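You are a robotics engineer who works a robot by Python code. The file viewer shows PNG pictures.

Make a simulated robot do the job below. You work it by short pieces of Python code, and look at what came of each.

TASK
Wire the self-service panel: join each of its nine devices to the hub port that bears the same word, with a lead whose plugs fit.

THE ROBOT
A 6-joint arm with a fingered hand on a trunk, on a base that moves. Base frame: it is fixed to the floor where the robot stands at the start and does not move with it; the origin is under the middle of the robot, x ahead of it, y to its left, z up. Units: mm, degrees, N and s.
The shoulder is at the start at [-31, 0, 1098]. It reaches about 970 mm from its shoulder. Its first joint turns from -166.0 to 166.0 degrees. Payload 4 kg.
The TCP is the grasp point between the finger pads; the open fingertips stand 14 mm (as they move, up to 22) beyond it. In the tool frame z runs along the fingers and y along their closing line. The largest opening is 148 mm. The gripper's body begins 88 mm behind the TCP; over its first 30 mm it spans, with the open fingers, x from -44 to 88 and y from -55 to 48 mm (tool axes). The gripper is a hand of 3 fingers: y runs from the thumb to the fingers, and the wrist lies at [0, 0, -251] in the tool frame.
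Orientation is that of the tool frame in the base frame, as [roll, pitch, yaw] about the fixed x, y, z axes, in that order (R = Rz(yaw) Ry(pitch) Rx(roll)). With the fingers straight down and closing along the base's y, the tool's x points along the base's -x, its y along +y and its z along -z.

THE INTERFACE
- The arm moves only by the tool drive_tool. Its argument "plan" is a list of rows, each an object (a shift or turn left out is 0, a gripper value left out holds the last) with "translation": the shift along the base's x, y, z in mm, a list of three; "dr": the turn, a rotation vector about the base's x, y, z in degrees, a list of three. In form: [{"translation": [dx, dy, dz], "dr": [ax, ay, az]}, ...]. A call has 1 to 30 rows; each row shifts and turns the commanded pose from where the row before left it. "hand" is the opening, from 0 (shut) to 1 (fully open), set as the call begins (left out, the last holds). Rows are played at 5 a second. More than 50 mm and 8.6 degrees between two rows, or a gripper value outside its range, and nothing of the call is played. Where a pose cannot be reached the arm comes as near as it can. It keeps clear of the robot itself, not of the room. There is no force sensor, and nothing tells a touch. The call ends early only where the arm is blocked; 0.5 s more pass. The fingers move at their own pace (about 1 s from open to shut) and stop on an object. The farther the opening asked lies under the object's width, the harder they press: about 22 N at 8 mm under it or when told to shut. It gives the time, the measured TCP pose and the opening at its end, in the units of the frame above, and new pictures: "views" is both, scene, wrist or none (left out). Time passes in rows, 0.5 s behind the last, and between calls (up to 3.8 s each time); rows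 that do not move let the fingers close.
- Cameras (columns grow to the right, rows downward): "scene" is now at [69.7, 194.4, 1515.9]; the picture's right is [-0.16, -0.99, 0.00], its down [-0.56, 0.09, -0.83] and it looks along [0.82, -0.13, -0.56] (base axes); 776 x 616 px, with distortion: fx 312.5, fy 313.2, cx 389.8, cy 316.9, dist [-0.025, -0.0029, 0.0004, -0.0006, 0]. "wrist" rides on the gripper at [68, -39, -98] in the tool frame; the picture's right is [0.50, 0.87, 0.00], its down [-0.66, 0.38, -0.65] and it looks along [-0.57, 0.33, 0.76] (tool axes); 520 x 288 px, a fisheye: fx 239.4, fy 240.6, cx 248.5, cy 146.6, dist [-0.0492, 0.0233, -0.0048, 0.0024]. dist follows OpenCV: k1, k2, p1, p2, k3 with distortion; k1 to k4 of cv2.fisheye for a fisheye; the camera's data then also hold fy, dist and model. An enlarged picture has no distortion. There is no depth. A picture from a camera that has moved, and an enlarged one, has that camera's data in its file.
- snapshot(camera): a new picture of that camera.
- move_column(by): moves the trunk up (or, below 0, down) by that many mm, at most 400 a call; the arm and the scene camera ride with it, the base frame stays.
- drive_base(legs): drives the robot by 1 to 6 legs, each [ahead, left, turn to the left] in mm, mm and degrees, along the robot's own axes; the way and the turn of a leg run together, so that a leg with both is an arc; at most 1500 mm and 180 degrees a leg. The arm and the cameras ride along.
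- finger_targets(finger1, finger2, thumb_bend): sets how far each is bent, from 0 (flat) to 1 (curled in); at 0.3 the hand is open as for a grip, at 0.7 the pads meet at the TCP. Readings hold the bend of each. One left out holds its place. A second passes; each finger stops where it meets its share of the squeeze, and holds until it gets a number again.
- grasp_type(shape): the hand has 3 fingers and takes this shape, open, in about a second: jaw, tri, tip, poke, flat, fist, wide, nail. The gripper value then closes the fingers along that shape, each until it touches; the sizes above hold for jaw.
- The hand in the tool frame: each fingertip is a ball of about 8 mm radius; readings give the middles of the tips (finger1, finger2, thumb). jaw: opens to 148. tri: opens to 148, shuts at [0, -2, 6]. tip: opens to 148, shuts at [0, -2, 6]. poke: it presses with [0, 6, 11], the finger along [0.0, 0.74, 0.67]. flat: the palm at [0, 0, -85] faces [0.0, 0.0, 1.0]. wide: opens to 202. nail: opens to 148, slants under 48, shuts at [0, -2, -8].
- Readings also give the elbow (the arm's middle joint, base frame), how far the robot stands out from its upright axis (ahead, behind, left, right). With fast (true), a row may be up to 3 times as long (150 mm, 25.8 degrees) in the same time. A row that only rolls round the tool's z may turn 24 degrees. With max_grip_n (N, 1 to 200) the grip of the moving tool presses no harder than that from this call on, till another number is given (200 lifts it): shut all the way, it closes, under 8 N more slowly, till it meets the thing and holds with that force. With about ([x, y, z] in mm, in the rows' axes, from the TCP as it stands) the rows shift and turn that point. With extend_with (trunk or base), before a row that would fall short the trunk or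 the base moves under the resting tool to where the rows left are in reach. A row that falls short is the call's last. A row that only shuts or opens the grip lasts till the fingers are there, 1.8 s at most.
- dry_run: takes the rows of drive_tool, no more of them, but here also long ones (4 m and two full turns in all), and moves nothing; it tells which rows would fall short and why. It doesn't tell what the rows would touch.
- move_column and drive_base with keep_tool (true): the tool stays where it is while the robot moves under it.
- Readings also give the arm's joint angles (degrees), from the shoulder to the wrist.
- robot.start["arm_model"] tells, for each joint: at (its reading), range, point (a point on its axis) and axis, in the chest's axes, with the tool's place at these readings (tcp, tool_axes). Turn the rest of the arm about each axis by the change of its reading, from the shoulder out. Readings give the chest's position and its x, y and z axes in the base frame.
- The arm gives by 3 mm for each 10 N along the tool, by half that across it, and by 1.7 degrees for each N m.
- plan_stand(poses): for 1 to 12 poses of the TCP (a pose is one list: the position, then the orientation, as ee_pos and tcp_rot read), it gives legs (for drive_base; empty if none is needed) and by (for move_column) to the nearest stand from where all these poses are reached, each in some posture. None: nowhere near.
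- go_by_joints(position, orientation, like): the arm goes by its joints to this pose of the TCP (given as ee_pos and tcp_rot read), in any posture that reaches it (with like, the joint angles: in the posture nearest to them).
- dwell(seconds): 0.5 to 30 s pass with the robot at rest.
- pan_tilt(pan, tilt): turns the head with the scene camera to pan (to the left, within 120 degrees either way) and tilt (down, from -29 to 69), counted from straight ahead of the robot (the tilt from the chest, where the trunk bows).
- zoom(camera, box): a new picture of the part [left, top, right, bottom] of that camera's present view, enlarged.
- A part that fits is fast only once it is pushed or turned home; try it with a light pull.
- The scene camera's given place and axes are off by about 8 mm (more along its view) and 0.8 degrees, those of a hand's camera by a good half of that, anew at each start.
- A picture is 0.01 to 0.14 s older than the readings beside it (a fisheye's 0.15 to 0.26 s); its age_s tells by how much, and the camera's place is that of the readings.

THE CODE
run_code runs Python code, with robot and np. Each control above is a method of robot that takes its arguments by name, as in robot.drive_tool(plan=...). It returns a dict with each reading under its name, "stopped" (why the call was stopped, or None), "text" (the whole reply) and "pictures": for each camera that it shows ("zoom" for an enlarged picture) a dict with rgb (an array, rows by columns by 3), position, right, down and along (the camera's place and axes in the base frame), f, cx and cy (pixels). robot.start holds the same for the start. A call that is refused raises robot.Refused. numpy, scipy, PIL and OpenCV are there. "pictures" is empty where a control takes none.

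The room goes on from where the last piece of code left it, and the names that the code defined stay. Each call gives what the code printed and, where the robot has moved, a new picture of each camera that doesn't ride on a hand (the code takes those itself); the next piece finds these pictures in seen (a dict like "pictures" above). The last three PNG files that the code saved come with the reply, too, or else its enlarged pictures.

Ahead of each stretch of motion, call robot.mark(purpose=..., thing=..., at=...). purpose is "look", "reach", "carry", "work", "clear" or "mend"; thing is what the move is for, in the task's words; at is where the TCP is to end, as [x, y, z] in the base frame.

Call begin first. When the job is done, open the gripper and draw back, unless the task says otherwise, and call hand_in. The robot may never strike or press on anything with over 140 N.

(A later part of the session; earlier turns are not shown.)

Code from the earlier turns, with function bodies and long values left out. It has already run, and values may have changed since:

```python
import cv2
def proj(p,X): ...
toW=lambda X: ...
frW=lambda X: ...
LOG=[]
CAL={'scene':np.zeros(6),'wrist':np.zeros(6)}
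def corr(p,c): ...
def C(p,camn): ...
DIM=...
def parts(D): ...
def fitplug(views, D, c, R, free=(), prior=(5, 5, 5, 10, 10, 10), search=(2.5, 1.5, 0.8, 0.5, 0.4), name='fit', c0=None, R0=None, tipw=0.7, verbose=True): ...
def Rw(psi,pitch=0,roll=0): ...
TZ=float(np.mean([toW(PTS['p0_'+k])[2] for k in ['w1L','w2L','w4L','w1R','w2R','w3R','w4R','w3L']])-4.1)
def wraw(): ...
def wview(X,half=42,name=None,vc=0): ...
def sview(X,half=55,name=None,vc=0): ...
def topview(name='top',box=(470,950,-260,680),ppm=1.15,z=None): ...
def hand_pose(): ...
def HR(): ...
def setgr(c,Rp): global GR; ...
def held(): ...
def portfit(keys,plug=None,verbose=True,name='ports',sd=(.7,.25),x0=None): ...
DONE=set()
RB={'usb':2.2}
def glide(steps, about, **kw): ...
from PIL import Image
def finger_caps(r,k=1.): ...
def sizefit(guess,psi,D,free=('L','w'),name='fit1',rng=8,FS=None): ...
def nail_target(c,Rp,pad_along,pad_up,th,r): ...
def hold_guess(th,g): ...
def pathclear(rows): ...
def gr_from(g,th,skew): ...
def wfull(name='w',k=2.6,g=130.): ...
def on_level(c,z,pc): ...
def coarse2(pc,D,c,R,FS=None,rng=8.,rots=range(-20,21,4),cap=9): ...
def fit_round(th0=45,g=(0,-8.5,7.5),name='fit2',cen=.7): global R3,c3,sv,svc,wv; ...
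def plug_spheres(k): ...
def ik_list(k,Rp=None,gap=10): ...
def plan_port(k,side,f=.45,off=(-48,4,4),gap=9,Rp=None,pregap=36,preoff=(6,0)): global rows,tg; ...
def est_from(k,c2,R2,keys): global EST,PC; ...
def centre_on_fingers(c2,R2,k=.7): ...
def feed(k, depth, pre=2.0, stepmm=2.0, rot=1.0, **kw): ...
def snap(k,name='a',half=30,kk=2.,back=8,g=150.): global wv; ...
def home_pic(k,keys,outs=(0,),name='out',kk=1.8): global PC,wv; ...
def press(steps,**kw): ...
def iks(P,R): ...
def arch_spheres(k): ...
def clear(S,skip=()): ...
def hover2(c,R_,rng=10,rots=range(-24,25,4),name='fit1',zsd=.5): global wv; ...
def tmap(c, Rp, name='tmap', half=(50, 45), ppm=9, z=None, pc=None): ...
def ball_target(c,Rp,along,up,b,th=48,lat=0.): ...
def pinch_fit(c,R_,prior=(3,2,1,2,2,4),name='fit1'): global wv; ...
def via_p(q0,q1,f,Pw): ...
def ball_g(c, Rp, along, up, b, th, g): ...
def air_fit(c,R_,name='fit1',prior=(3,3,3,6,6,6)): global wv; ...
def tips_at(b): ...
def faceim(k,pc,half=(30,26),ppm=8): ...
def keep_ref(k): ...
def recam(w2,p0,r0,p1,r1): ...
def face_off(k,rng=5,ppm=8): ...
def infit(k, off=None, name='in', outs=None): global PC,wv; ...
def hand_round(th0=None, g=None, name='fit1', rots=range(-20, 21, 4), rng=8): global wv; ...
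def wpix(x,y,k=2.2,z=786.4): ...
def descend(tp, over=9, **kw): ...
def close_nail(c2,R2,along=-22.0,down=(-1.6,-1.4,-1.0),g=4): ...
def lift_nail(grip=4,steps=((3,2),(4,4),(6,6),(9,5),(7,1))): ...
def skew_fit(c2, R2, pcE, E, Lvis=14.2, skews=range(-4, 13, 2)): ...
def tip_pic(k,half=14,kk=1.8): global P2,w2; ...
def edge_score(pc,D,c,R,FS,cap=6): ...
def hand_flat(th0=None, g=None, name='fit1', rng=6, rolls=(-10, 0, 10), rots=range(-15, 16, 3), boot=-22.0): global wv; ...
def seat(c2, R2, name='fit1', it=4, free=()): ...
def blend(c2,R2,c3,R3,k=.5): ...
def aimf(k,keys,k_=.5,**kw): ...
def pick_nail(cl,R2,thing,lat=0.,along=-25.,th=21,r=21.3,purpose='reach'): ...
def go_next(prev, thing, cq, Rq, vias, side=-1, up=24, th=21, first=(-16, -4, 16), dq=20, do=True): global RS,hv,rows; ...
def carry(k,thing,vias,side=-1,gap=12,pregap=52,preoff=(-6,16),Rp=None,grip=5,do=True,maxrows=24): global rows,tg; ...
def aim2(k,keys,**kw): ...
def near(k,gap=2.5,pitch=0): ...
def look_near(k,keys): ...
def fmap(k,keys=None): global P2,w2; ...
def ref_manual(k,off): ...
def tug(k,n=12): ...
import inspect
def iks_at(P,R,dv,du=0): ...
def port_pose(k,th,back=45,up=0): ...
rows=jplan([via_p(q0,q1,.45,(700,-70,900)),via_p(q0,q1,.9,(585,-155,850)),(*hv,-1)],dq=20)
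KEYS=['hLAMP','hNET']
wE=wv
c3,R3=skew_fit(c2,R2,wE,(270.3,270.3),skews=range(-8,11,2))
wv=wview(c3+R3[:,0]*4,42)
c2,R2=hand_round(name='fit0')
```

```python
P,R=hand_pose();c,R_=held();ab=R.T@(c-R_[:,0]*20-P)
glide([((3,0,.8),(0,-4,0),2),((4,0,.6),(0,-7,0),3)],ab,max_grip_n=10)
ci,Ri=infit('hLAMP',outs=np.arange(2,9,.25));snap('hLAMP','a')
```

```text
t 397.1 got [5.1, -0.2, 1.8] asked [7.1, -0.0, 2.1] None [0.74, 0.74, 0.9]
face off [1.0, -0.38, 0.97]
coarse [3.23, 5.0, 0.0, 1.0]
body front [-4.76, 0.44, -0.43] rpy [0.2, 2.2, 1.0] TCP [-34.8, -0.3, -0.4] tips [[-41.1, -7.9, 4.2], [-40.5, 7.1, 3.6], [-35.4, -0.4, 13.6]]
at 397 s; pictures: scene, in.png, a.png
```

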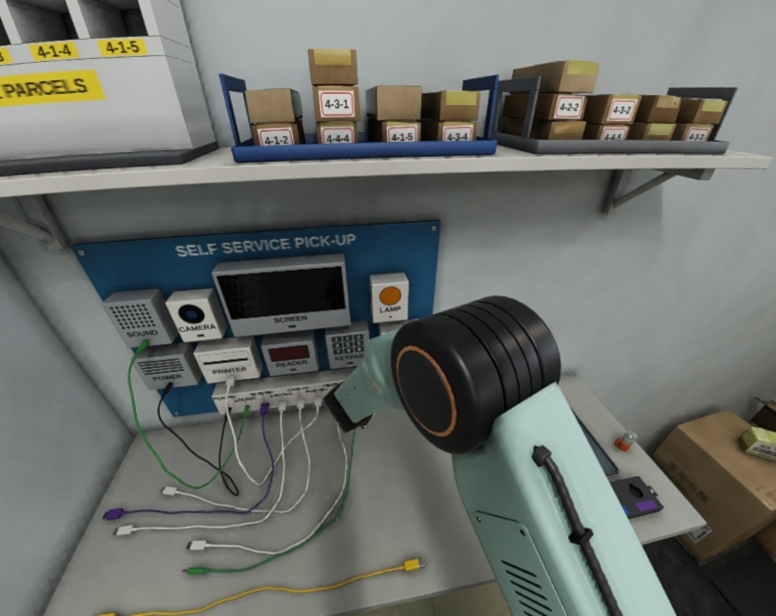

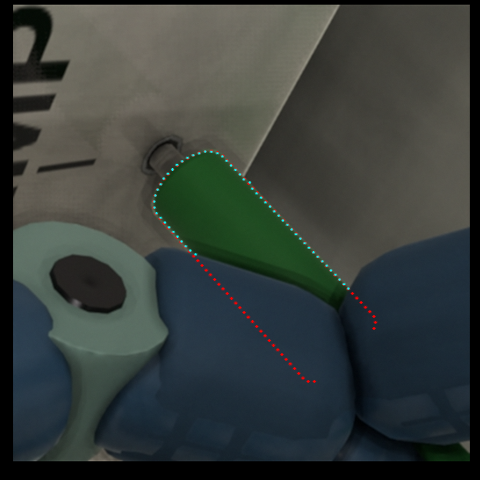

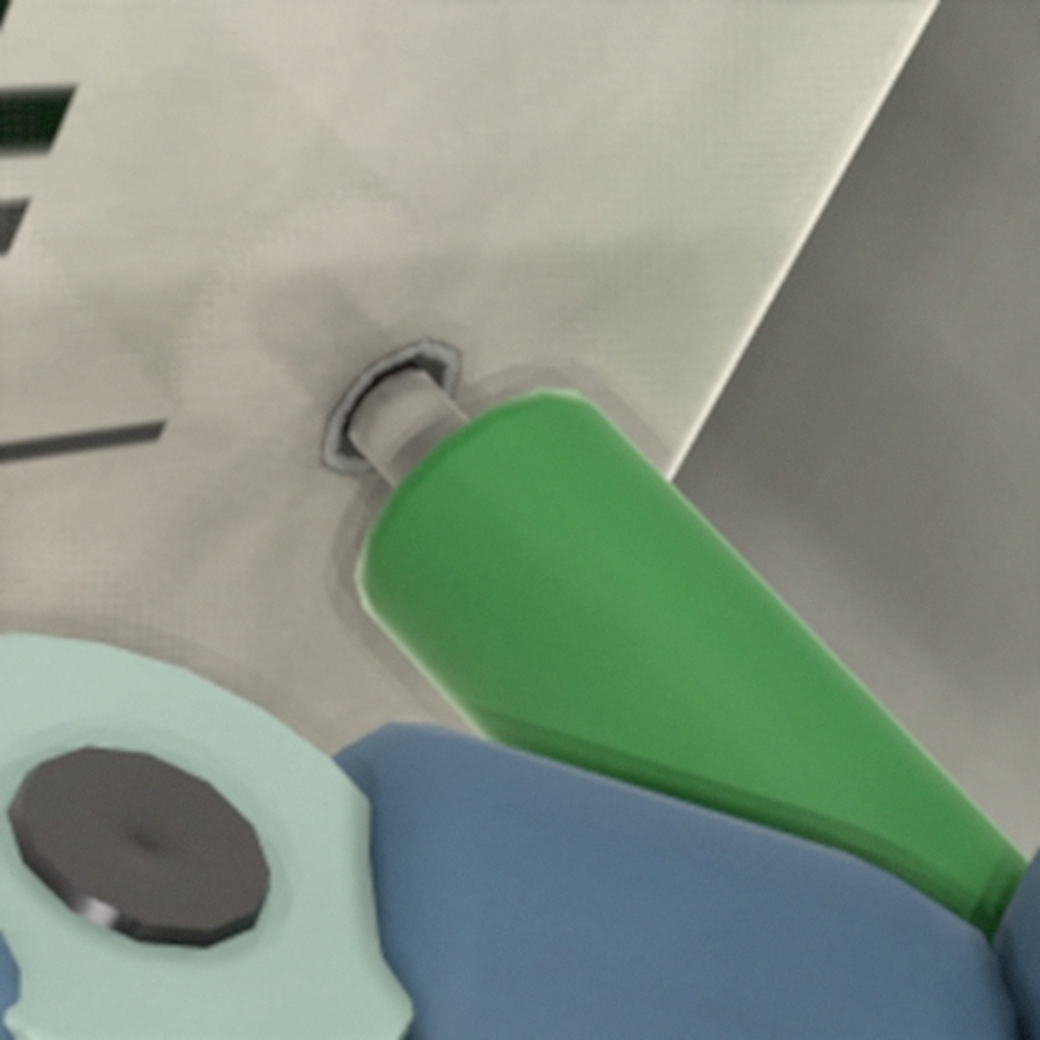

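```python
press([(2,0,-.4),(2.5,0,-.3),(2.5,0,0),(2.2,0,0)],max_grip_n=20)
ci,Ri=infit('hLAMP',outs=np.arange(-1,5,.25));snap('hLAMP','a')
```

```text
t 398.3 asked [9.2, 0.0, -0.7] got [5.2, 0.6, 0.6] None [[8.4, 2.4, -6.5], [-7.3, 1.8, -6.8], [-1.0, -8.7, -10.8]]
face off [1.75, 0.0, 0.95]
coarse [3.64, -1.0, 0.0, 0.0]
body front [0.49, 0.28, -0.52] rpy [0.1, 1.1, 0.3] TCP [-29.6, -0.4, -0.3] tips [[-35.7, -8.7, 3.0], [-35.2, 7.0, 3.7], [-29.9, 0.6, 13.5]]
at 398 s; pictures: scene, in.png, a.png
```

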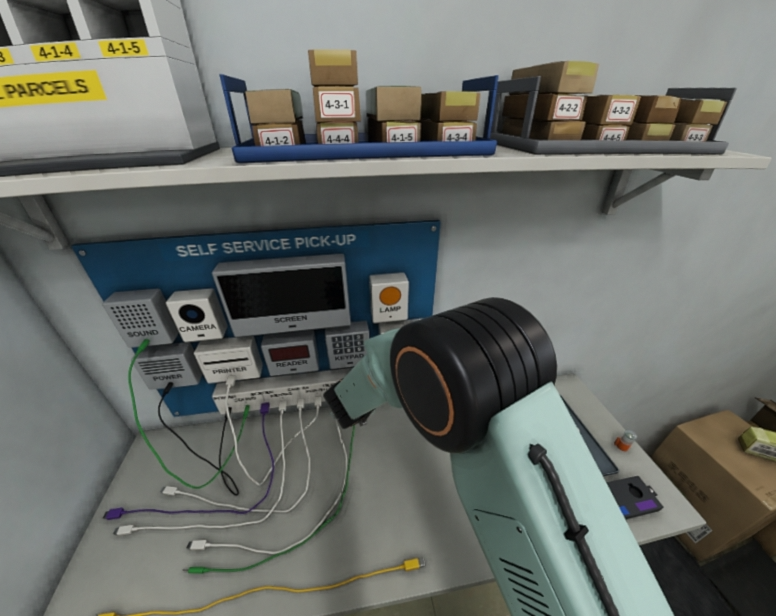

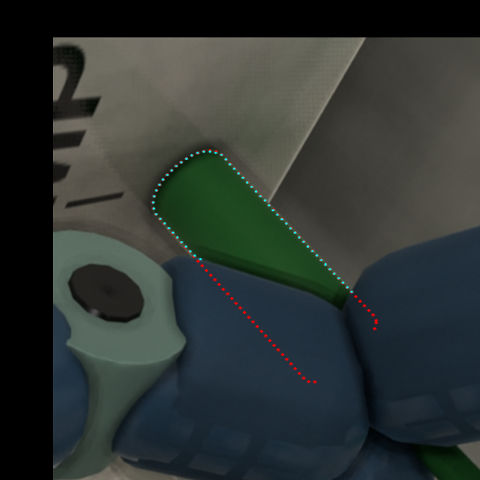

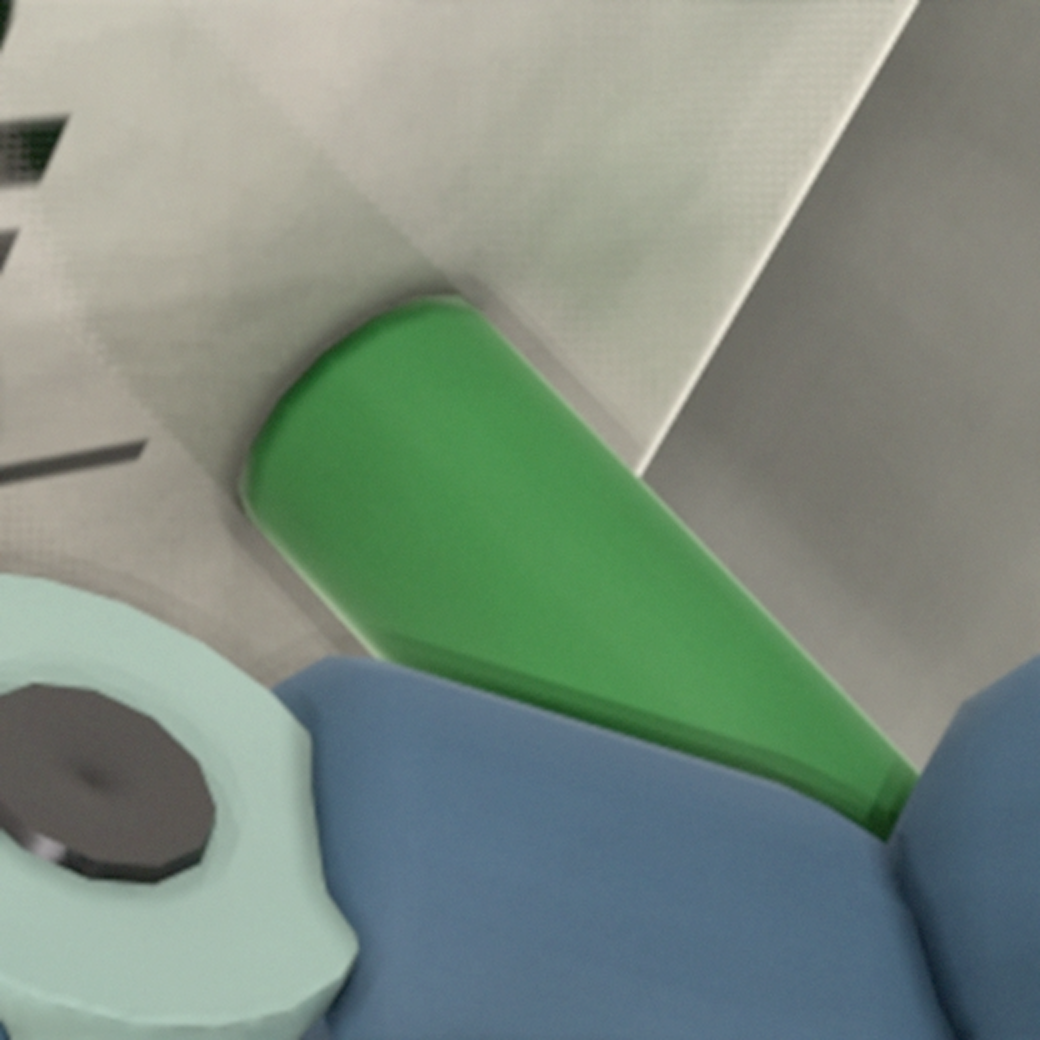

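```python
tug('hLAMP',11.5);print(DONE)
topview(box=(495,560,-70,30),ppm=10,z=790)
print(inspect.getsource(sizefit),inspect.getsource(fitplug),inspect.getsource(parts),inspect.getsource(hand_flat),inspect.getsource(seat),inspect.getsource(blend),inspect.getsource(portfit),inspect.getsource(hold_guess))
```

```text
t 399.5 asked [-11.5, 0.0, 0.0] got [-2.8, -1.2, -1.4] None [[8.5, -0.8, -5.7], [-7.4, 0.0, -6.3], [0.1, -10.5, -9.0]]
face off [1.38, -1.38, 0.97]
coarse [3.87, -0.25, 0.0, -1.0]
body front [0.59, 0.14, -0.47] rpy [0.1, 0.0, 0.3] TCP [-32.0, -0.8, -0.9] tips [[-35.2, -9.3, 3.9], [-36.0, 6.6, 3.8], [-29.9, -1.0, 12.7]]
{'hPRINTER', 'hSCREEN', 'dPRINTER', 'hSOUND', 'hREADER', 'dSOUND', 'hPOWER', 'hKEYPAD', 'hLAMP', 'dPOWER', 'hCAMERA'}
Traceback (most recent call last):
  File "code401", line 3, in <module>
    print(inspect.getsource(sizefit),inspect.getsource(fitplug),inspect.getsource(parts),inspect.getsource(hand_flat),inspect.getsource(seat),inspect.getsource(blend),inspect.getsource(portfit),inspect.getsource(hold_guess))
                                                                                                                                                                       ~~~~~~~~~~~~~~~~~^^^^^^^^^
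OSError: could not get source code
at 399 s; pictures: scene, in.png, top.png
```

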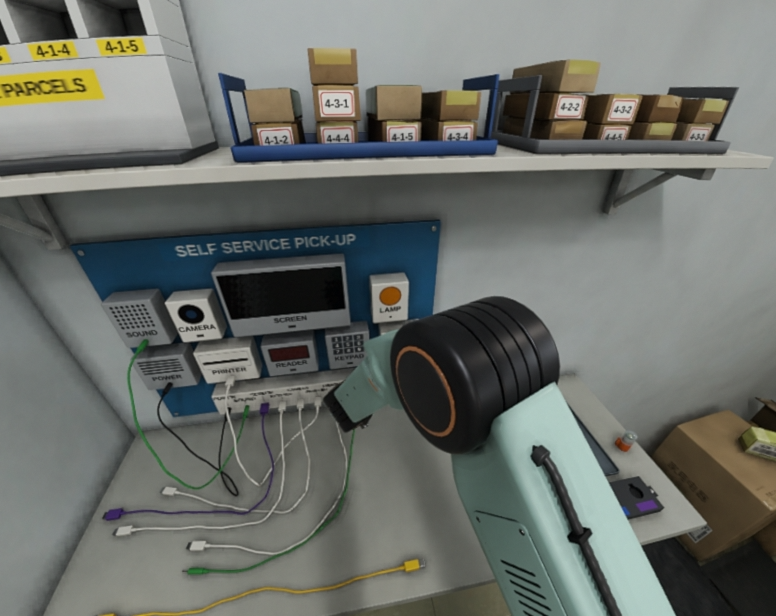

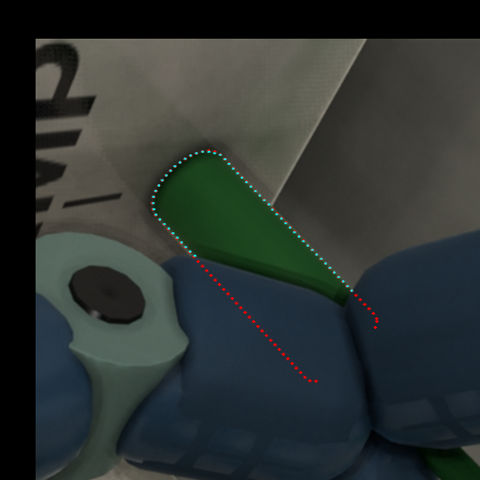

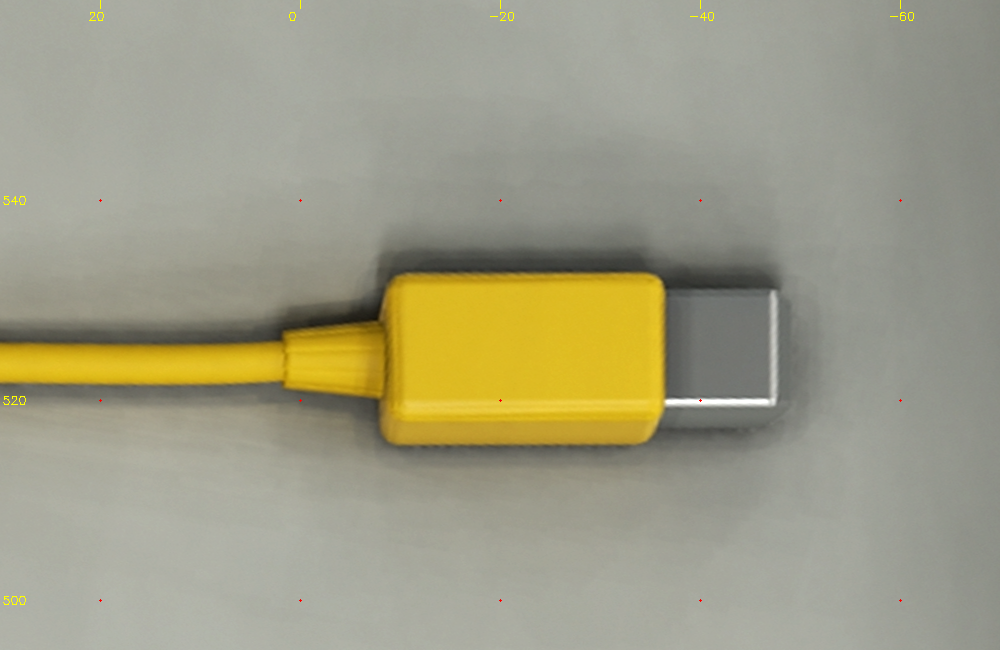

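```python
D0=dict(DIM['net'],L=28,w=14.8,t=12,rho=2.1,Lt=11.5,wt=11.5,tt=7.7,rt=.1,cut=2.5)
for t in (11,12,13,14):
    cy,Ry_,Dy=sizefit((524,-22),-90,dict(D0,t=t),free=('L','w','Lt','wt'),name='fit1')
sY=sview(cy,12)
```

```text
fit c [525.69, -22.68, 784.42] rpy [-0.0, -0.0, -89.8] {'L': 27.97, 'w': 15.18, 'Lt': 11.5, 'wt': 11.74} n [159] sd [0.03, 0.04, 0.05, 0.29, 0.11, 0.16]
fit c [525.54, -22.62, 784.92] rpy [-0.0, -0.0, -89.8] {'L': 27.91, 'w': 14.9, 'Lt': 11.5, 'wt': 11.72} n [158] sd [0.03, 0.04, 0.05, 0.29, 0.11, 0.16]
fit c [525.4, -22.56, 785.42] rpy [-0.0, -0.1, -89.9] {'L': 27.82, 'w': 14.6, 'Lt': 11.5, 'wt': 11.71} n [157] sd [0.03, 0.04, 0.05, 0.29, 0.11, 0.17]
fit c [525.25, -22.47, 785.92] rpy [-0.0, -0.1, -89.9] {'L': 27.77, 'w': 14.31, 'Lt': 11.5, 'wt': 11.7} n [158] sd [0.03, 0.04, 0.05, 0.29, 0.11, 0.17]
at 399 s; pictures: fit1.png
```

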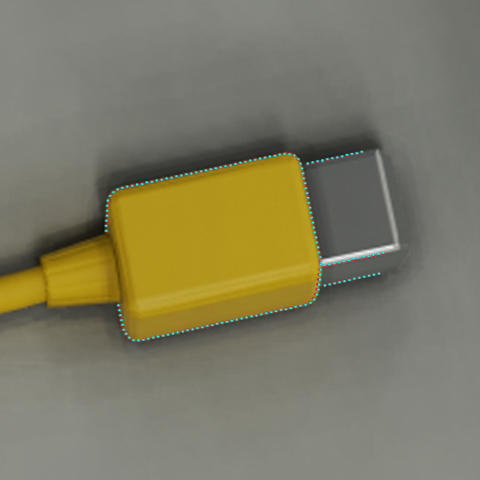

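```python
DIM['net']=dict(D0,L=27.9,w=14.9,t=12,wt=11.7,tt=8,Lt=11.8);RB['net']=.7
cy=frW(np.array([525.3,-22.6,784.9]));Ry_=Rw(-90)
go_next('green lead at the hub port LAMP','yellow lead, right plug',cy,Ry_,[(.2,(775,35,925)),(.85,(560,-5,850))],side=-1,th=24,do=False);print(pathclear(rows))
```

```text
rows 14 max 38 7.4 clear {'hub': 4.8, 'low': 14.0, 'table': 22.3, 'plugs': 0.1, 'arch': 3.8} q [[-22, 36, 102, 76, -19, 121], [-23, 32, 105, 77, -19, 122], [-25, 24, 115, 88, -22, 130], [-35, 24, 131, 128, -34, 160], [-36, 32, 127, 137, -37, 167]]
path [[856, 59, 888], [813, 47, 926], [759, 31, 915], [699, 22, 885], [640, 11, 865], [587, 0, 853], [551, -7, 845], [525, -10, 806]]
dry: every row is in reach
{'hub': 9.6, 'low': 15.1, 'up': 106.5, 'wall': 58.1, 'shelf': 275.8, 'table': 22.3, 'lwall': 526.0, 'tray': 175.4, 'strip': 179.3, 'tab': 166.2, 'plugs': 1.8, 'arch': 6.6}
at 399 s; pictures: scene
```

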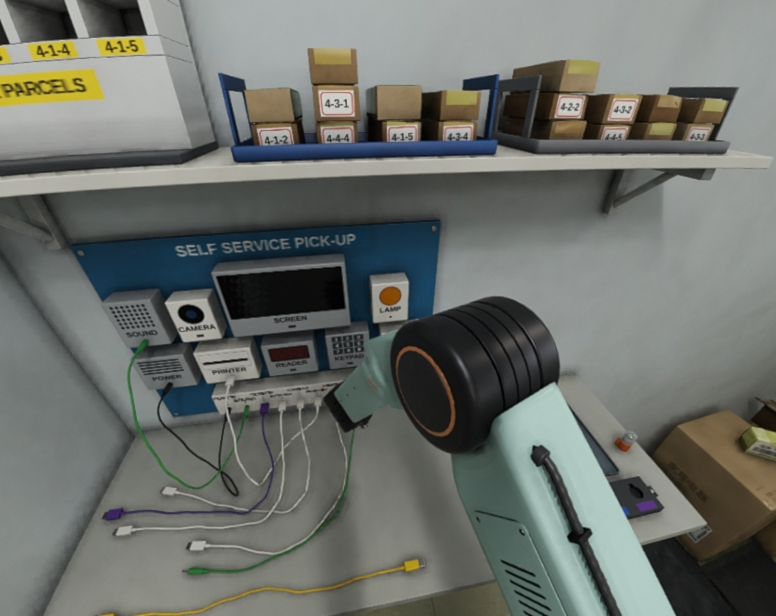

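```python
go_next('green lead at the hub port LAMP','yellow lead, right plug',cy,Ry_,[(.2,(775,35,925)),(.85,(560,-5,850))],side=-1,th=24)
CUR='net';DD=DIM['net']
c2,R2=hover2(cy,Ry_,zsd=1.5,name='fit0');cl=on_level(c2,784.9,wv);print(toW(cl))
FS=finger_caps(HR(),.95)
c5,R5,D5=fitplug([(wv,FS)],DD,c2,R2,prior=(5,5,.6,.3,.3,4),search=(.8,.5,.4),tipw=1,free=('L','w','t','rho','wt','tt'),name='fit1')
im=np.clip(255*(wv['rgb']/150.)**.7,0,255).astype(np.uint8);Image.fromarray(cv2.resize(im,None,fx=2,fy=2,interpolation=cv2.INTER_CUBIC)).save('a.png')
```

```text
rows 14 max 38 7.4 clear {'hub': 4.8, 'low': 14.0, 'table': 22.3, 'plugs': 0.1, 'arch': 3.8} q [[-22, 36, 102, 76, -19, 121], [-23, 32, 105, 77, -19, 122], [-25, 24, 115, 88, -22, 130], [-35, 24, 131, 128, -34, 160], [-36, 32, 127, 137, -37, 167]]
path [[856, 59, 888], [813, 47, 926], [759, 31, 915], [699, 22, 885], [640, 11, 865], [587, 0, 853], [551, -7, 845], [525, -10, 806]]
dry: every row is in reach
t 400.5 at [784.    40.73 932.6 ] q [-25.  24. 114.  87. -22. 128.] bend [0.72, 0.72, 0.6]
t 403.1 at [522.69  -9.28 807.  ] err [-2.61  0.81  1.08] [-0.1, -0.1, 0.17] q [-36.  32. 127. 137. -37. 167.] bend [0.68, 0.68, 0.56]
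fit c [522.0, -23.42, 779.63] rpy [0.0, -0.3, -90.6] {} n [153] sd [0.12, 0.07, 0.23, 0.44, 0.45, 0.28]
tips in plug [[-27.2, -18.7, 29.0], [-27.9, 18.4, 29.3]] seen - expected [-3.3, -0.8, -5.3]
[519.11 -22.72 784.9 ]
fit c [522.01, -23.44, 779.62] rpy [0.0, -0.3, -90.7] {'L': 27.86, 'w': 15.06, 't': 11.79, 'rho': 2.14, 'wt': 11.74, 'tt': 7.91} n [153] sd [0.31, 0.14, 0.6, 0.29, 0.3, 0.2]
at 403 s; pictures: scene, fit0.png, fit1.png, a.png
```

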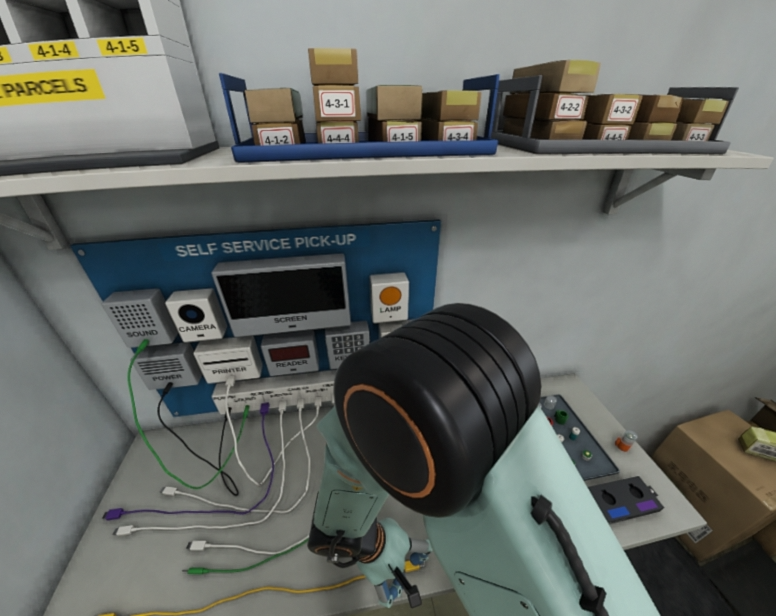

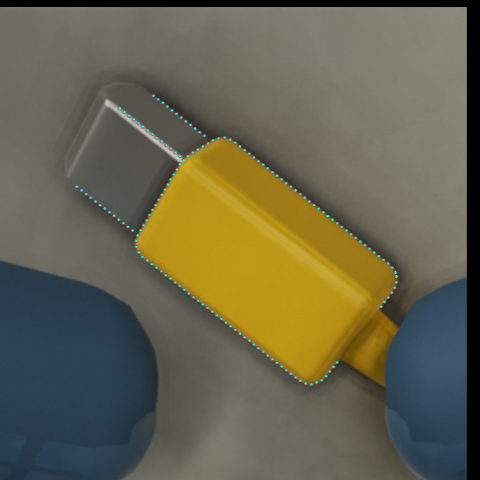

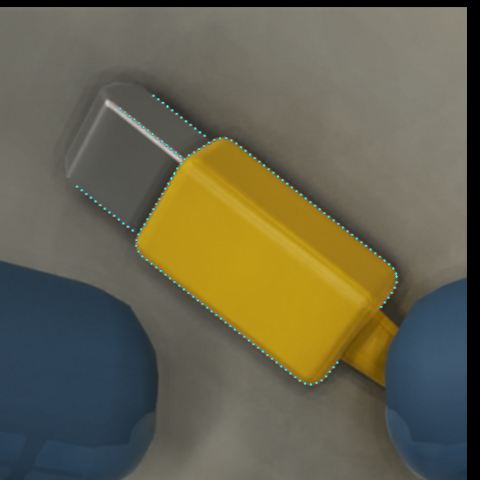

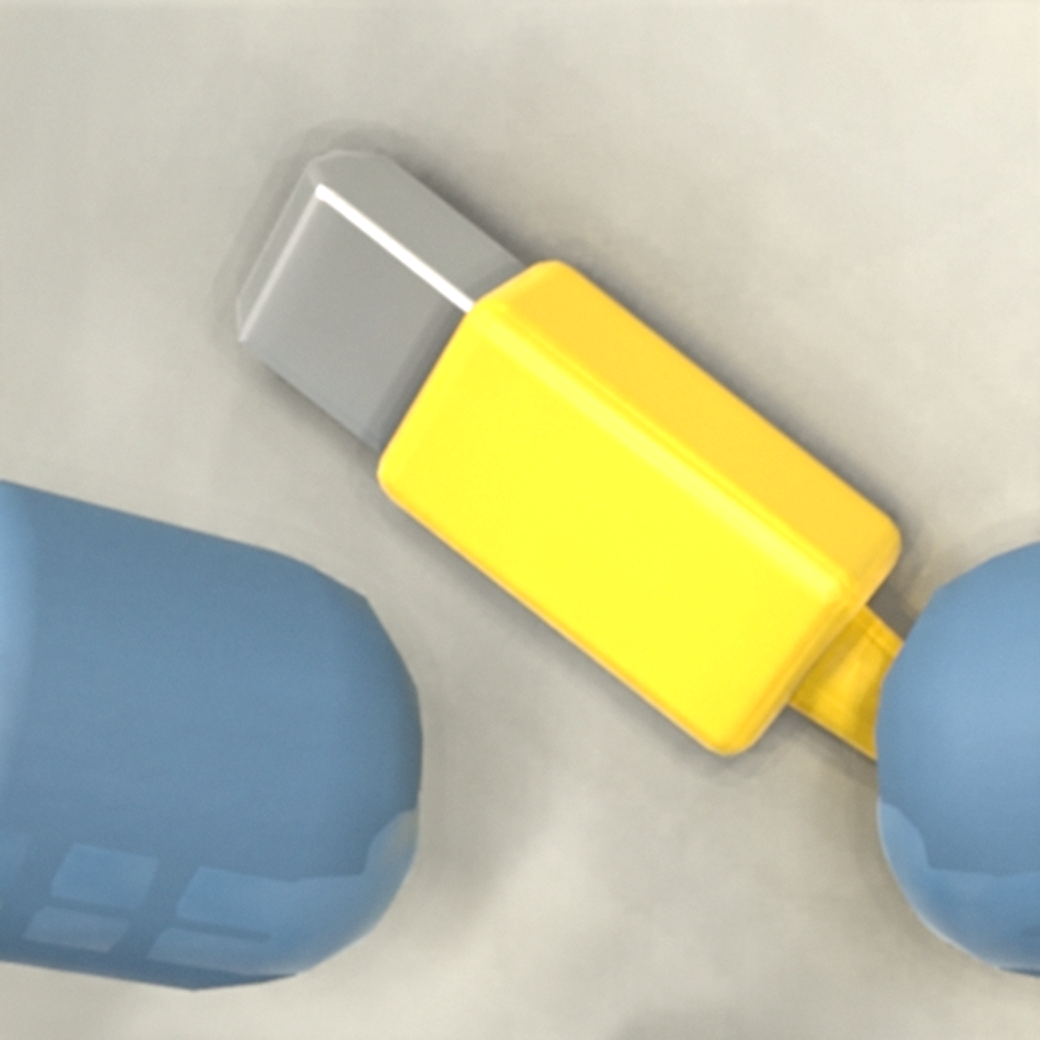

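```python
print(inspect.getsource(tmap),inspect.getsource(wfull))
wfull()
topview(name='top',box=(460,600,-70,130),ppm=5,z=TZ)
```

```text
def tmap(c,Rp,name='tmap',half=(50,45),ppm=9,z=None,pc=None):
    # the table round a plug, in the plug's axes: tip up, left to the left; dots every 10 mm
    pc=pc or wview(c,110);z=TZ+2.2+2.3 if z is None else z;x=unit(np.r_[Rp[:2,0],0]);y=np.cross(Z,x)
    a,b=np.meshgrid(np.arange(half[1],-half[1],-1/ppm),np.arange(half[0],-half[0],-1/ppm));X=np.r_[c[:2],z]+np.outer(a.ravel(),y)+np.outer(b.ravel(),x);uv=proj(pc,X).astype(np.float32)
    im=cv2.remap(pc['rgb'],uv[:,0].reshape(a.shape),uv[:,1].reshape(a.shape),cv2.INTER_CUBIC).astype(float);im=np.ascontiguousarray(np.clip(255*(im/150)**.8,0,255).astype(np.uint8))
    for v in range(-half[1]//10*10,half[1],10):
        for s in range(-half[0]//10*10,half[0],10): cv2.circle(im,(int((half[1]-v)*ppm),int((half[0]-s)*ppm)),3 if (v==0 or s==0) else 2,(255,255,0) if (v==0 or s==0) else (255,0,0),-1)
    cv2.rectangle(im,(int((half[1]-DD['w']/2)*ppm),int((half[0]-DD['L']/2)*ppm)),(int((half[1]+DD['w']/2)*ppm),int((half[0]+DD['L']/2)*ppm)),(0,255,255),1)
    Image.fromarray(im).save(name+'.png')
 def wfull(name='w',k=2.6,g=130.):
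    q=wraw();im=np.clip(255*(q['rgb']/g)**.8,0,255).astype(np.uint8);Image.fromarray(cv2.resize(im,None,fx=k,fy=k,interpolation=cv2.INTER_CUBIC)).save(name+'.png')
at 403 s; pictures: w.png, top.png
```

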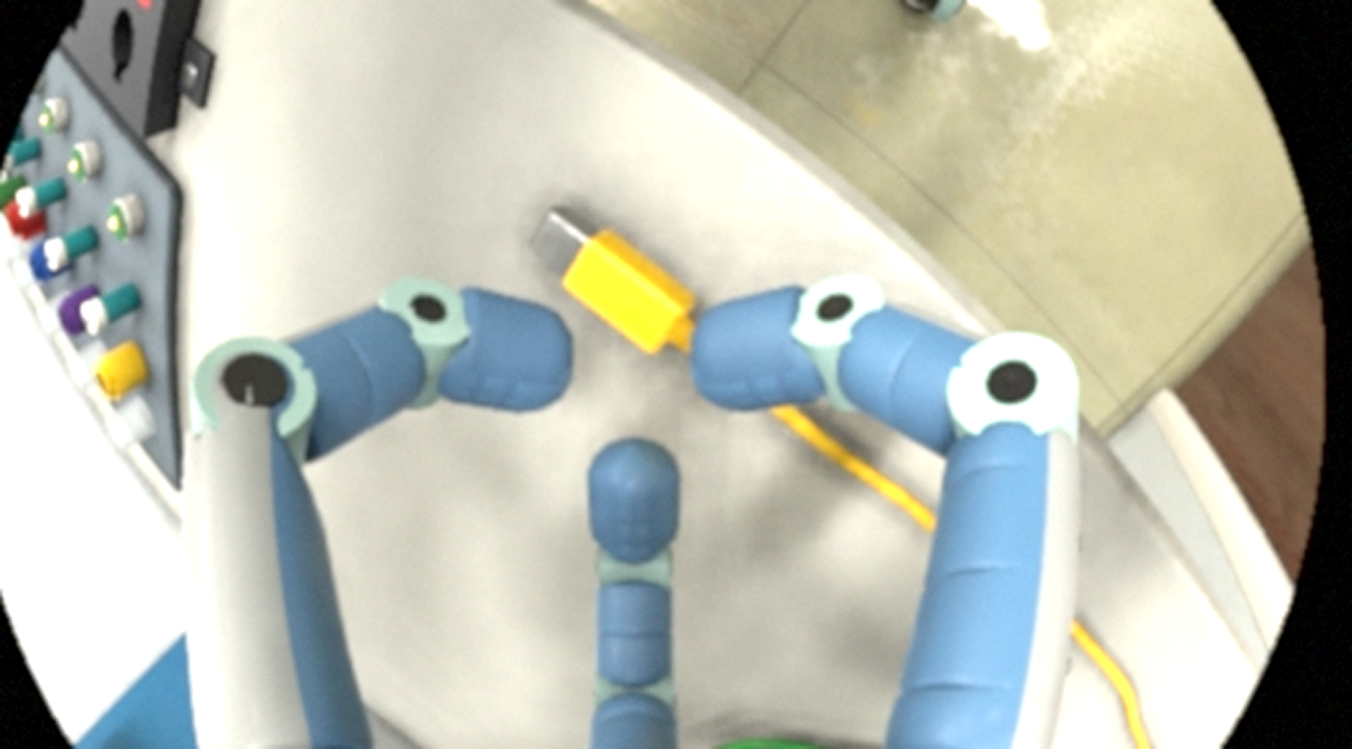

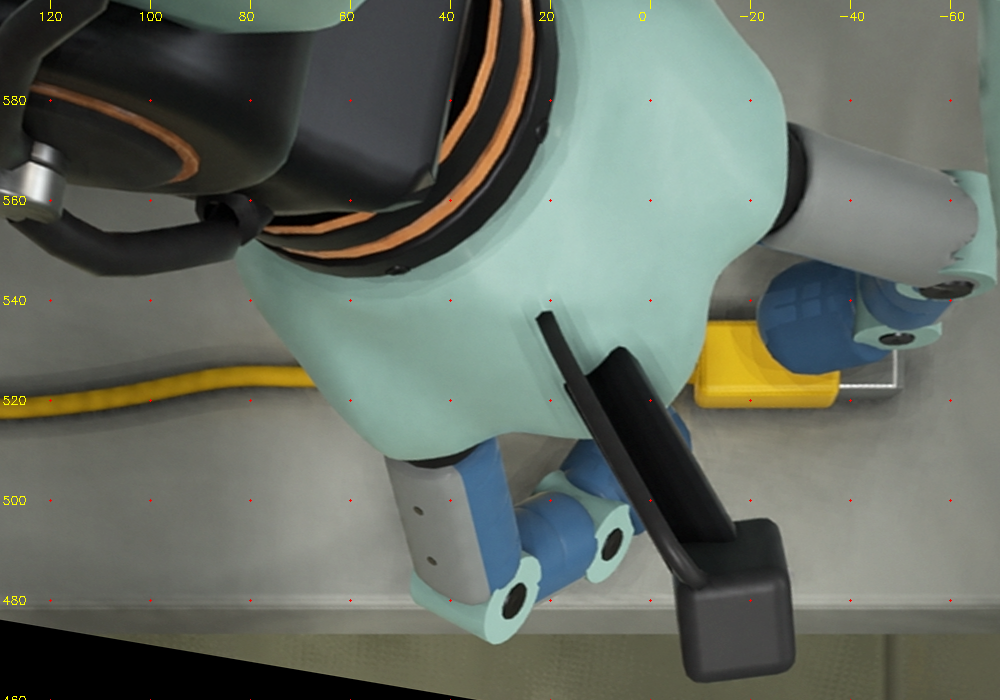

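```python
wb=corr(C(wraw(),'wrist'),CAL['wrist'])
def wtop(box,z,ppm,pc,name):
    a,b=np.meshgrid(np.arange(box[3],box[2],-1/ppm),np.arange(box[1],box[0],-1/ppm));X=frW(np.c_[b.ravel(),a.ravel(),np.full(a.size,z)]);uv=proj(pc,X).astype(np.float32)
    im=cv2.remap(pc['rgb'],uv[:,0].reshape(a.shape),uv[:,1].reshape(a.shape),cv2.INTER_CUBIC).astype(float);im=np.ascontiguousarray(np.clip(255*(im/150)**.8,0,255).astype(np.uint8))
    for v in range(int(np.ceil(box[2]/20))*20,int(box[3]),20):
        x=int((box[3]-v)*ppm);cv2.putText(im,str(v),(x-12,20),0,.4,(255,0,0))
        for u in range(int(np.ceil(box[0]/20))*20,int(box[1]),20): cv2.circle(im,(x,int((box[1]-u)*ppm)),1,(255,0,0),-1)
    for u in range(int(np.ceil(box[0]/20))*20,int(box[1]),20): cv2.putText(im,str(u),(2,int((box[1]-u)*ppm)+4),0,.4,(255,0,0))
    Image.fromarray(im).save(name+'.png')
wtop((460,660,-260,130),TZ,3,wb,'w')
wtop((460,560,-70,30),TZ,9,wview(frW(np.array([500,-20,TZ])),70),'a')
```

```text
at 403 s; pictures: w.png, a.png
```

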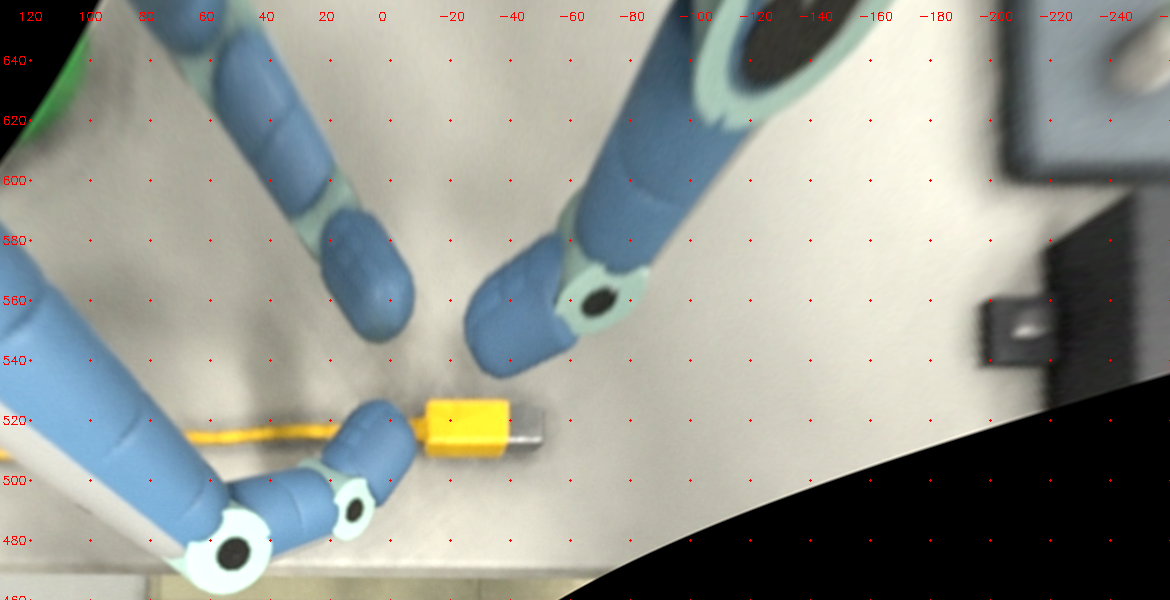

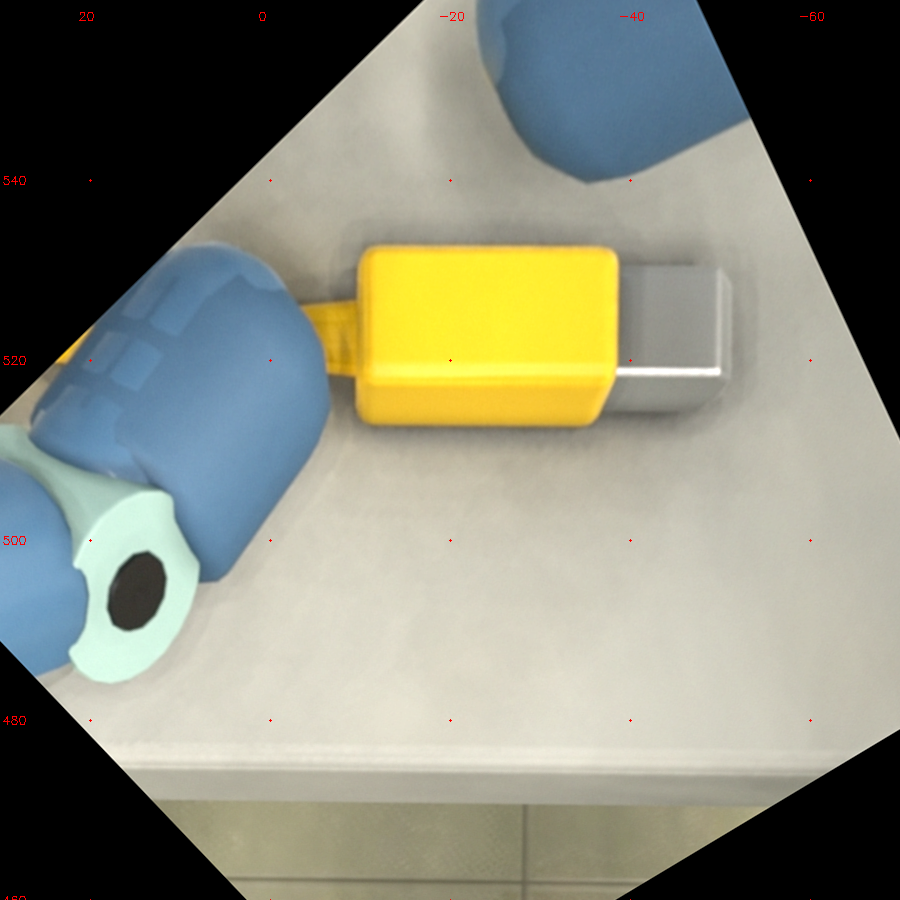

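```python
DD=DIM['net']=dict(DD,L=27.9,w=15.0,t=11.85,rho=2.1,wt=11.7,tt=7.9,Lt=12.2)
tp=nail_target(c2,R2,-28.6,3.6,24,21.3);robot.mark(purpose='reach',thing='yellow lead, right plug',at=tp[0].round().tolist())
descend(tp,over=9,hand=.18);c3,R3=hover2(c2,R2,rng=5,rots=range(-6,7,3),zsd=2.5,name='fit1')
```

```text
t 404.0 at [522.6, -7.9, 784.4] left [-0.5, 0.1, -4.1] None
fit c [525.89, -22.81, 784.1] rpy [0.1, 0.0, -89.8] {} n [98] sd [0.16, 0.08, 0.26, 0.47, 0.48, 0.38]
tips in plug [[-27.8, -20.1, 4.9], [-27.6, 14.4, 4.0]] seen - expected [3.9, 0.6, 4.5]
at 404 s; pictures: scene, fit1.png
```

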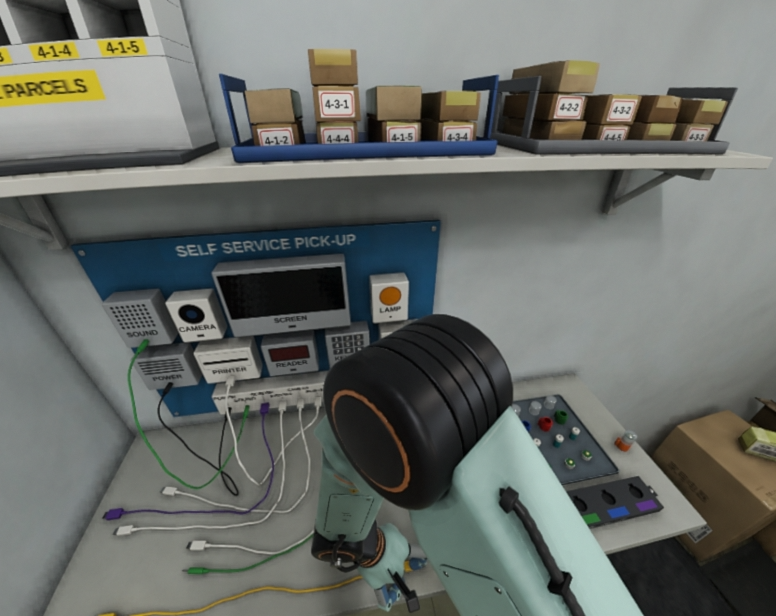

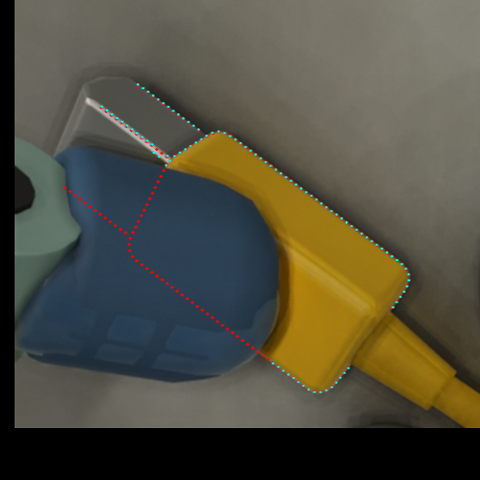

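```python
close_nail(c3,R3,-28.6,down=(-2.3,-1.9,-1.3));c4,R4=pinch_fit(c3,R3,name='fit0')
```

```text
t 405.4 None [0.74, 0.74, 0.54]
[[8.7, 4.4, -8.5], [-10.3, 4.5, -10.1], [0.6, -21.7, -11.0]] [524.59  -7.26 781.44]
fit c [526.5, -23.74, 784.3] rpy [-1.1, -0.0, -89.8] {} n [94] sd [0.17, 0.1, 0.28, 1.11, 1.53, 0.69]
tips in plug [[-24.1, -10.5, 2.9], [-24.5, 8.5, 4.7]] th_eff 24.0 skew -0.9
at 405 s; pictures: scene, fit0.png
```

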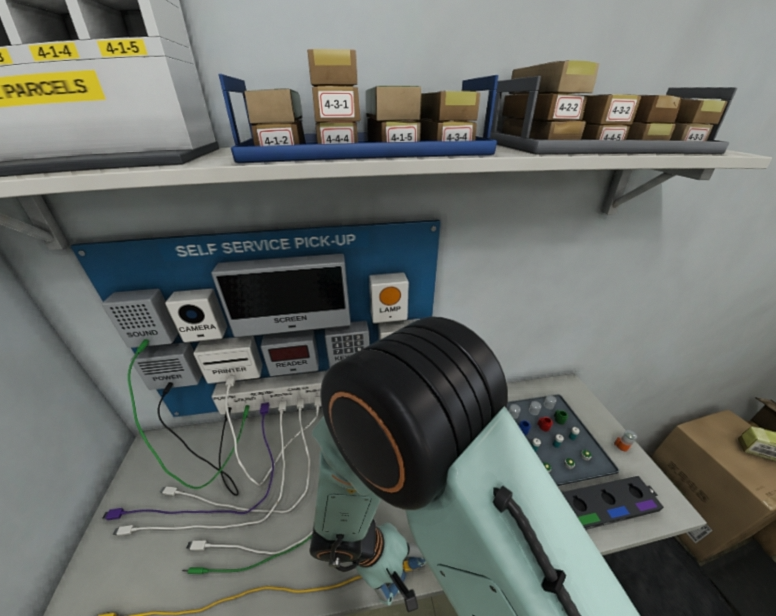

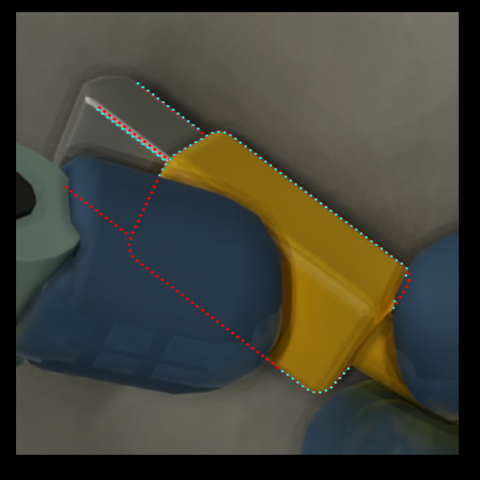

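```python
for i,r in enumerate(LOG):
    if r.get('time_s',0)>250 and 'ee_pos' in r and toW(np.array(r['ee_pos']))[2]<815: print(i,r['time_s'],toW(np.array(r['ee_pos'])).round(1),r['fingertips'],r['bend'])
```

```text
177 250.8 [780.  -20.9 785.2] [[19.8, 10.8, -7.7], [-20.2, 12.0, -8.3], [0.6, -22.8, -8.1]] [0.67, 0.67, 0.55]
178 252.4 [776.9 -20.5 784. ] [[10.4, 4.1, -8.3], [-10.0, 6.8, -9.1], [0.4, -18.7, -10.6]] [0.73, 0.73, 0.56]
179 253.9 [776.3 -22.3 810.6] [[9.8, 1.8, -7.4], [-8.0, 2.6, -8.2], [0.5, -13.4, -10.2]] [0.74, 0.74, 0.59]
189 271.5 [825.5 -36.5 784.5] [[20.7, 11.5, -7.3], [-20.1, 11.3, -8.6], [-0.4, -23.0, -7.1]] [0.67, 0.67, 0.55]
190 273.1 [823.1 -36.4 785. ] [[10.1, 4.9, -7.8], [-11.2, 7.0, -7.8], [-0.5, -10.0, -10.3]] [0.73, 0.72, 0.62]
191 274.6 [821.9 -37.9 810.3] [[7.1, 4.2, -6.6], [-6.5, 4.9, -6.3], [-0.4, -6.6, -6.9]] [0.74, 0.74, 0.65]
192 276.1 [824.9 -33.9 784.7] [[18.7, 11.2, -7.9], [-19.2, 12.0, -7.7], [0.3, -22.4, -7.4]] [0.67, 0.67, 0.55]
193 277.8 [821.3 -34.7 784.5] [[8.3, 4.1, -8.4], [-11.1, 5.3, -8.4], [1.0, -12.0, -11.5]] [0.74, 0.73, 0.6]
194 279.3 [821.  -32.3 812.1] [[8.3, 4.1, -8.4], [-10.6, 4.6, -8.9], [-0.3, -12.4, -10.2]] [0.74, 0.73, 0.61]
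204 295.3 [716.7  66.  807.5] [[19.5, 9.7, -8.4], [-19.3, 11.1, -8.0], [0.2, -21.7, -7.9]] [0.67, 0.67, 0.56]
205 296.4 [715.9  68.5 784.8] [[18.8, 10.3, -8.3], [-18.6, 10.0, -8.1], [0.1, -20.3, -8.2]] [0.69, 0.69, 0.57]
206 297.8 [717.8  69.8 783.4] [[9.9, 6.5, -8.3], [-8.2, 5.0, -10.1], [0.0, -16.0, -11.0]] [0.73, 0.74, 0.58]
207 299.2 [716.2  71.4 811. ] [[8.8, 4.0, -8.8], [-8.8, 3.0, -8.9], [0.6, -13.5, -9.5]] [0.74, 0.74, 0.6]
216 312.2 [670.5  24.  803.4] [[18.4, 10.9, -7.6], [-17.6, 10.3, -8.0], [0.2, -20.9, -7.6]] [0.68, 0.68, 0.56]
217 313.0 [675.1  27.7 785. ] [[17.8, 9.8, -9.5], [-17.6, 10.3, -8.0], [0.2, -20.9, -7.6]] [0.68, 0.68, 0.56]
218 314.7 [673.4  28.5 784.2] [[13.3, 6.5, -7.9], [-10.5, 4.8, -7.9], [0.4, -10.0, -10.0]] [0.72, 0.73, 0.62]
219 316.1 [672.   30.4 811. ] [[10.6, 5.4, -8.7], [-7.5, 3.0, -9.4], [-0.3, -10.4, -8.6]] [0.73, 0.74, 0.62]
229 342.9 [747.3 -47.  802.2] [[18.6, 10.8, -8.7], [-18.1, 9.8, -8.3], [0.1, -21.6, -8.0]] [0.68, 0.68, 0.56]
230 343.9 [750.1 -44.6 785.7] [[18.6, 10.8, -8.7], [-18.1, 9.8, -8.3], [0.1, -21.6, -8.0]] [0.68, 0.68, 0.56]
231 345.3 [751.  -45.5 784.5] [[11.6, 6.7, -8.2], [-9.4, 5.9, -7.2], [-0.3, -10.8, -10.0]] [0.72, 0.73, 0.62]
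232 346.8 [750.6 -44.6 809.6] [[7.6, 4.1, -7.3], [-6.6, 5.1, -5.6], [-0.2, -6.2, -6.9]] [0.74, 0.74, 0.65]
233 348.3 [749.8 -43.  785.3] [[18.2, 10.0, -7.5], [-19.3, 11.1, -7.6], [0.4, -21.8, -7.8]] [0.69, 0.68, 0.56]
234 350.0 [748.8 -42.7 782.4] [[9.0, 5.9, -8.1], [-9.7, 5.5, -7.3], [-0.1, -9.9, -10.9]] [0.73, 0.73, 0.62]
235 351.4 [749.  -41.2 809.3] [[9.1, 4.5, -8.4], [-9.1, 3.8, -9.1], [-0.4, -11.4, -10.0]] [0.74, 0.74, 0.61]
246 366.0 [ 639.8 -141.   803.6] [[17.5, 11.2, -8.0], [-17.9, 10.9, -9.0], [-0.3, -20.9, -7.0]] [0.68, 0.68, 0.56]
247 366.9 [ 643.7 -139.4  783.5] [[17.7, 10.1, -8.4], [-17.8, 9.7, -8.6], [-0.3, -20.9, -7.0]] [0.68, 0.68, 0.56]
248 368.5 [ 643.2 -137.4  783.3] [[9.0, 3.8, -7.9], [-7.8, 4.0, -7.5], [0.7, -13.0, -10.8]] [0.74, 0.74, 0.6]
249 369.9 [ 644.4 -137.2  809.2] [[9.0, 3.8, -7.9], [-7.8, 4.0, -7.5], [-0.1, -13.2, -10.0]] [0.74, 0.74, 0.6]
259 386.2 [ 564.4 -167.4  806.3] [[20.0, 11.7, -8.1], [-19.7, 12.0, -8.5], [0.6, -22.6, -9.1]] [0.67, 0.67, 0.55]
260 387.3 [ 564.  -165.4  783.9] [[20.2, 10.0, -8.3], [-19.7, 12.0, -8.5], [0.6, -22.6, -9.1]] [0.67, 0.67, 0.55]
261 388.9 [ 565.9 -164.4  781.7] [[8.9, 5.6, -9.0], [-8.8, 5.1, -7.5], [-0.5, -17.9, -10.9]] [0.74, 0.74, 0.57]
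262 390.4 [ 565.9 -161.2  809.7] [[9.2, 3.4, -7.6], [-8.3, 2.8, -8.3], [0.2, -14.7, -9.4]] [0.74, 0.74, 0.59]
270 403.1 [522.7  -9.3 807. ] [[19.3, 10.9, -7.7], [-17.8, 11.0, -8.0], [0.1, -20.8, -8.1]] [0.68, 0.68, 0.56]
271 404.0 [523.   -7.7 785.6] [[17.1, 9.7, -9.3], [-17.4, 10.3, -8.6], [0.1, -20.8, -8.1]] [0.69, 0.69, 0.56]
272 405.4 [525.   -7.  782.6] [[8.7, 4.4, -8.5], [-10.3, 4.5, -10.1], [0.6, -21.7, -11.0]] [0.74, 0.74, 0.54]
at 405 s; pictures: none, as the robot has not moved
```

```python
lift_nail();RS=(9,9,14)
c2,R2=hand_flat(36,(0,-15,9),name='fit0');c3,R3=seat(c2,R2);setgr(*blend(c2,R2,c3,R3));print(toW(held()[0]))
```

```text
406.8 [[8.0, 3.8, -7.8], [-8.9, 2.7, -7.8], [-0.5, -15.5, -8.7]] [525.45  -4.29 806.2 ]
fit c [527.11, -21.91, 809.64] rpy [-3.5, -10.9, -88.7] {} n [88] sd [0.28, 0.38, 0.48, 1.35, 0.55, 0.91]
score 4.94 in tool [-2.19, -15.38, 8.42] th_eff 30.9 skew -2.0 roll -2.9 tips in plug [[-25.1, -9.5, 3.6], [-23.6, 7.3, 5.0], [-8.8, -2.1, 14.7]]
fit c [526.41, -21.22, 810.64] rpy [-3.7, -9.6, -88.1] {} n [85] sd [0.09, 0.15, 0.17, 1.33, 0.56, 0.9]
seated: in tool [-1.48, -15.54, 7.23] th_eff 32.2 skew -2.7 roll -3.1 tips in plug [[-24.8, -8.5, 1.9], [-23.1, 8.3, 3.4], [-8.6, -1.3, 13.4]] score 4.92
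[526.76 -21.57 810.14]
at 407 s; pictures: scene, fit0.png, fit1.png
```

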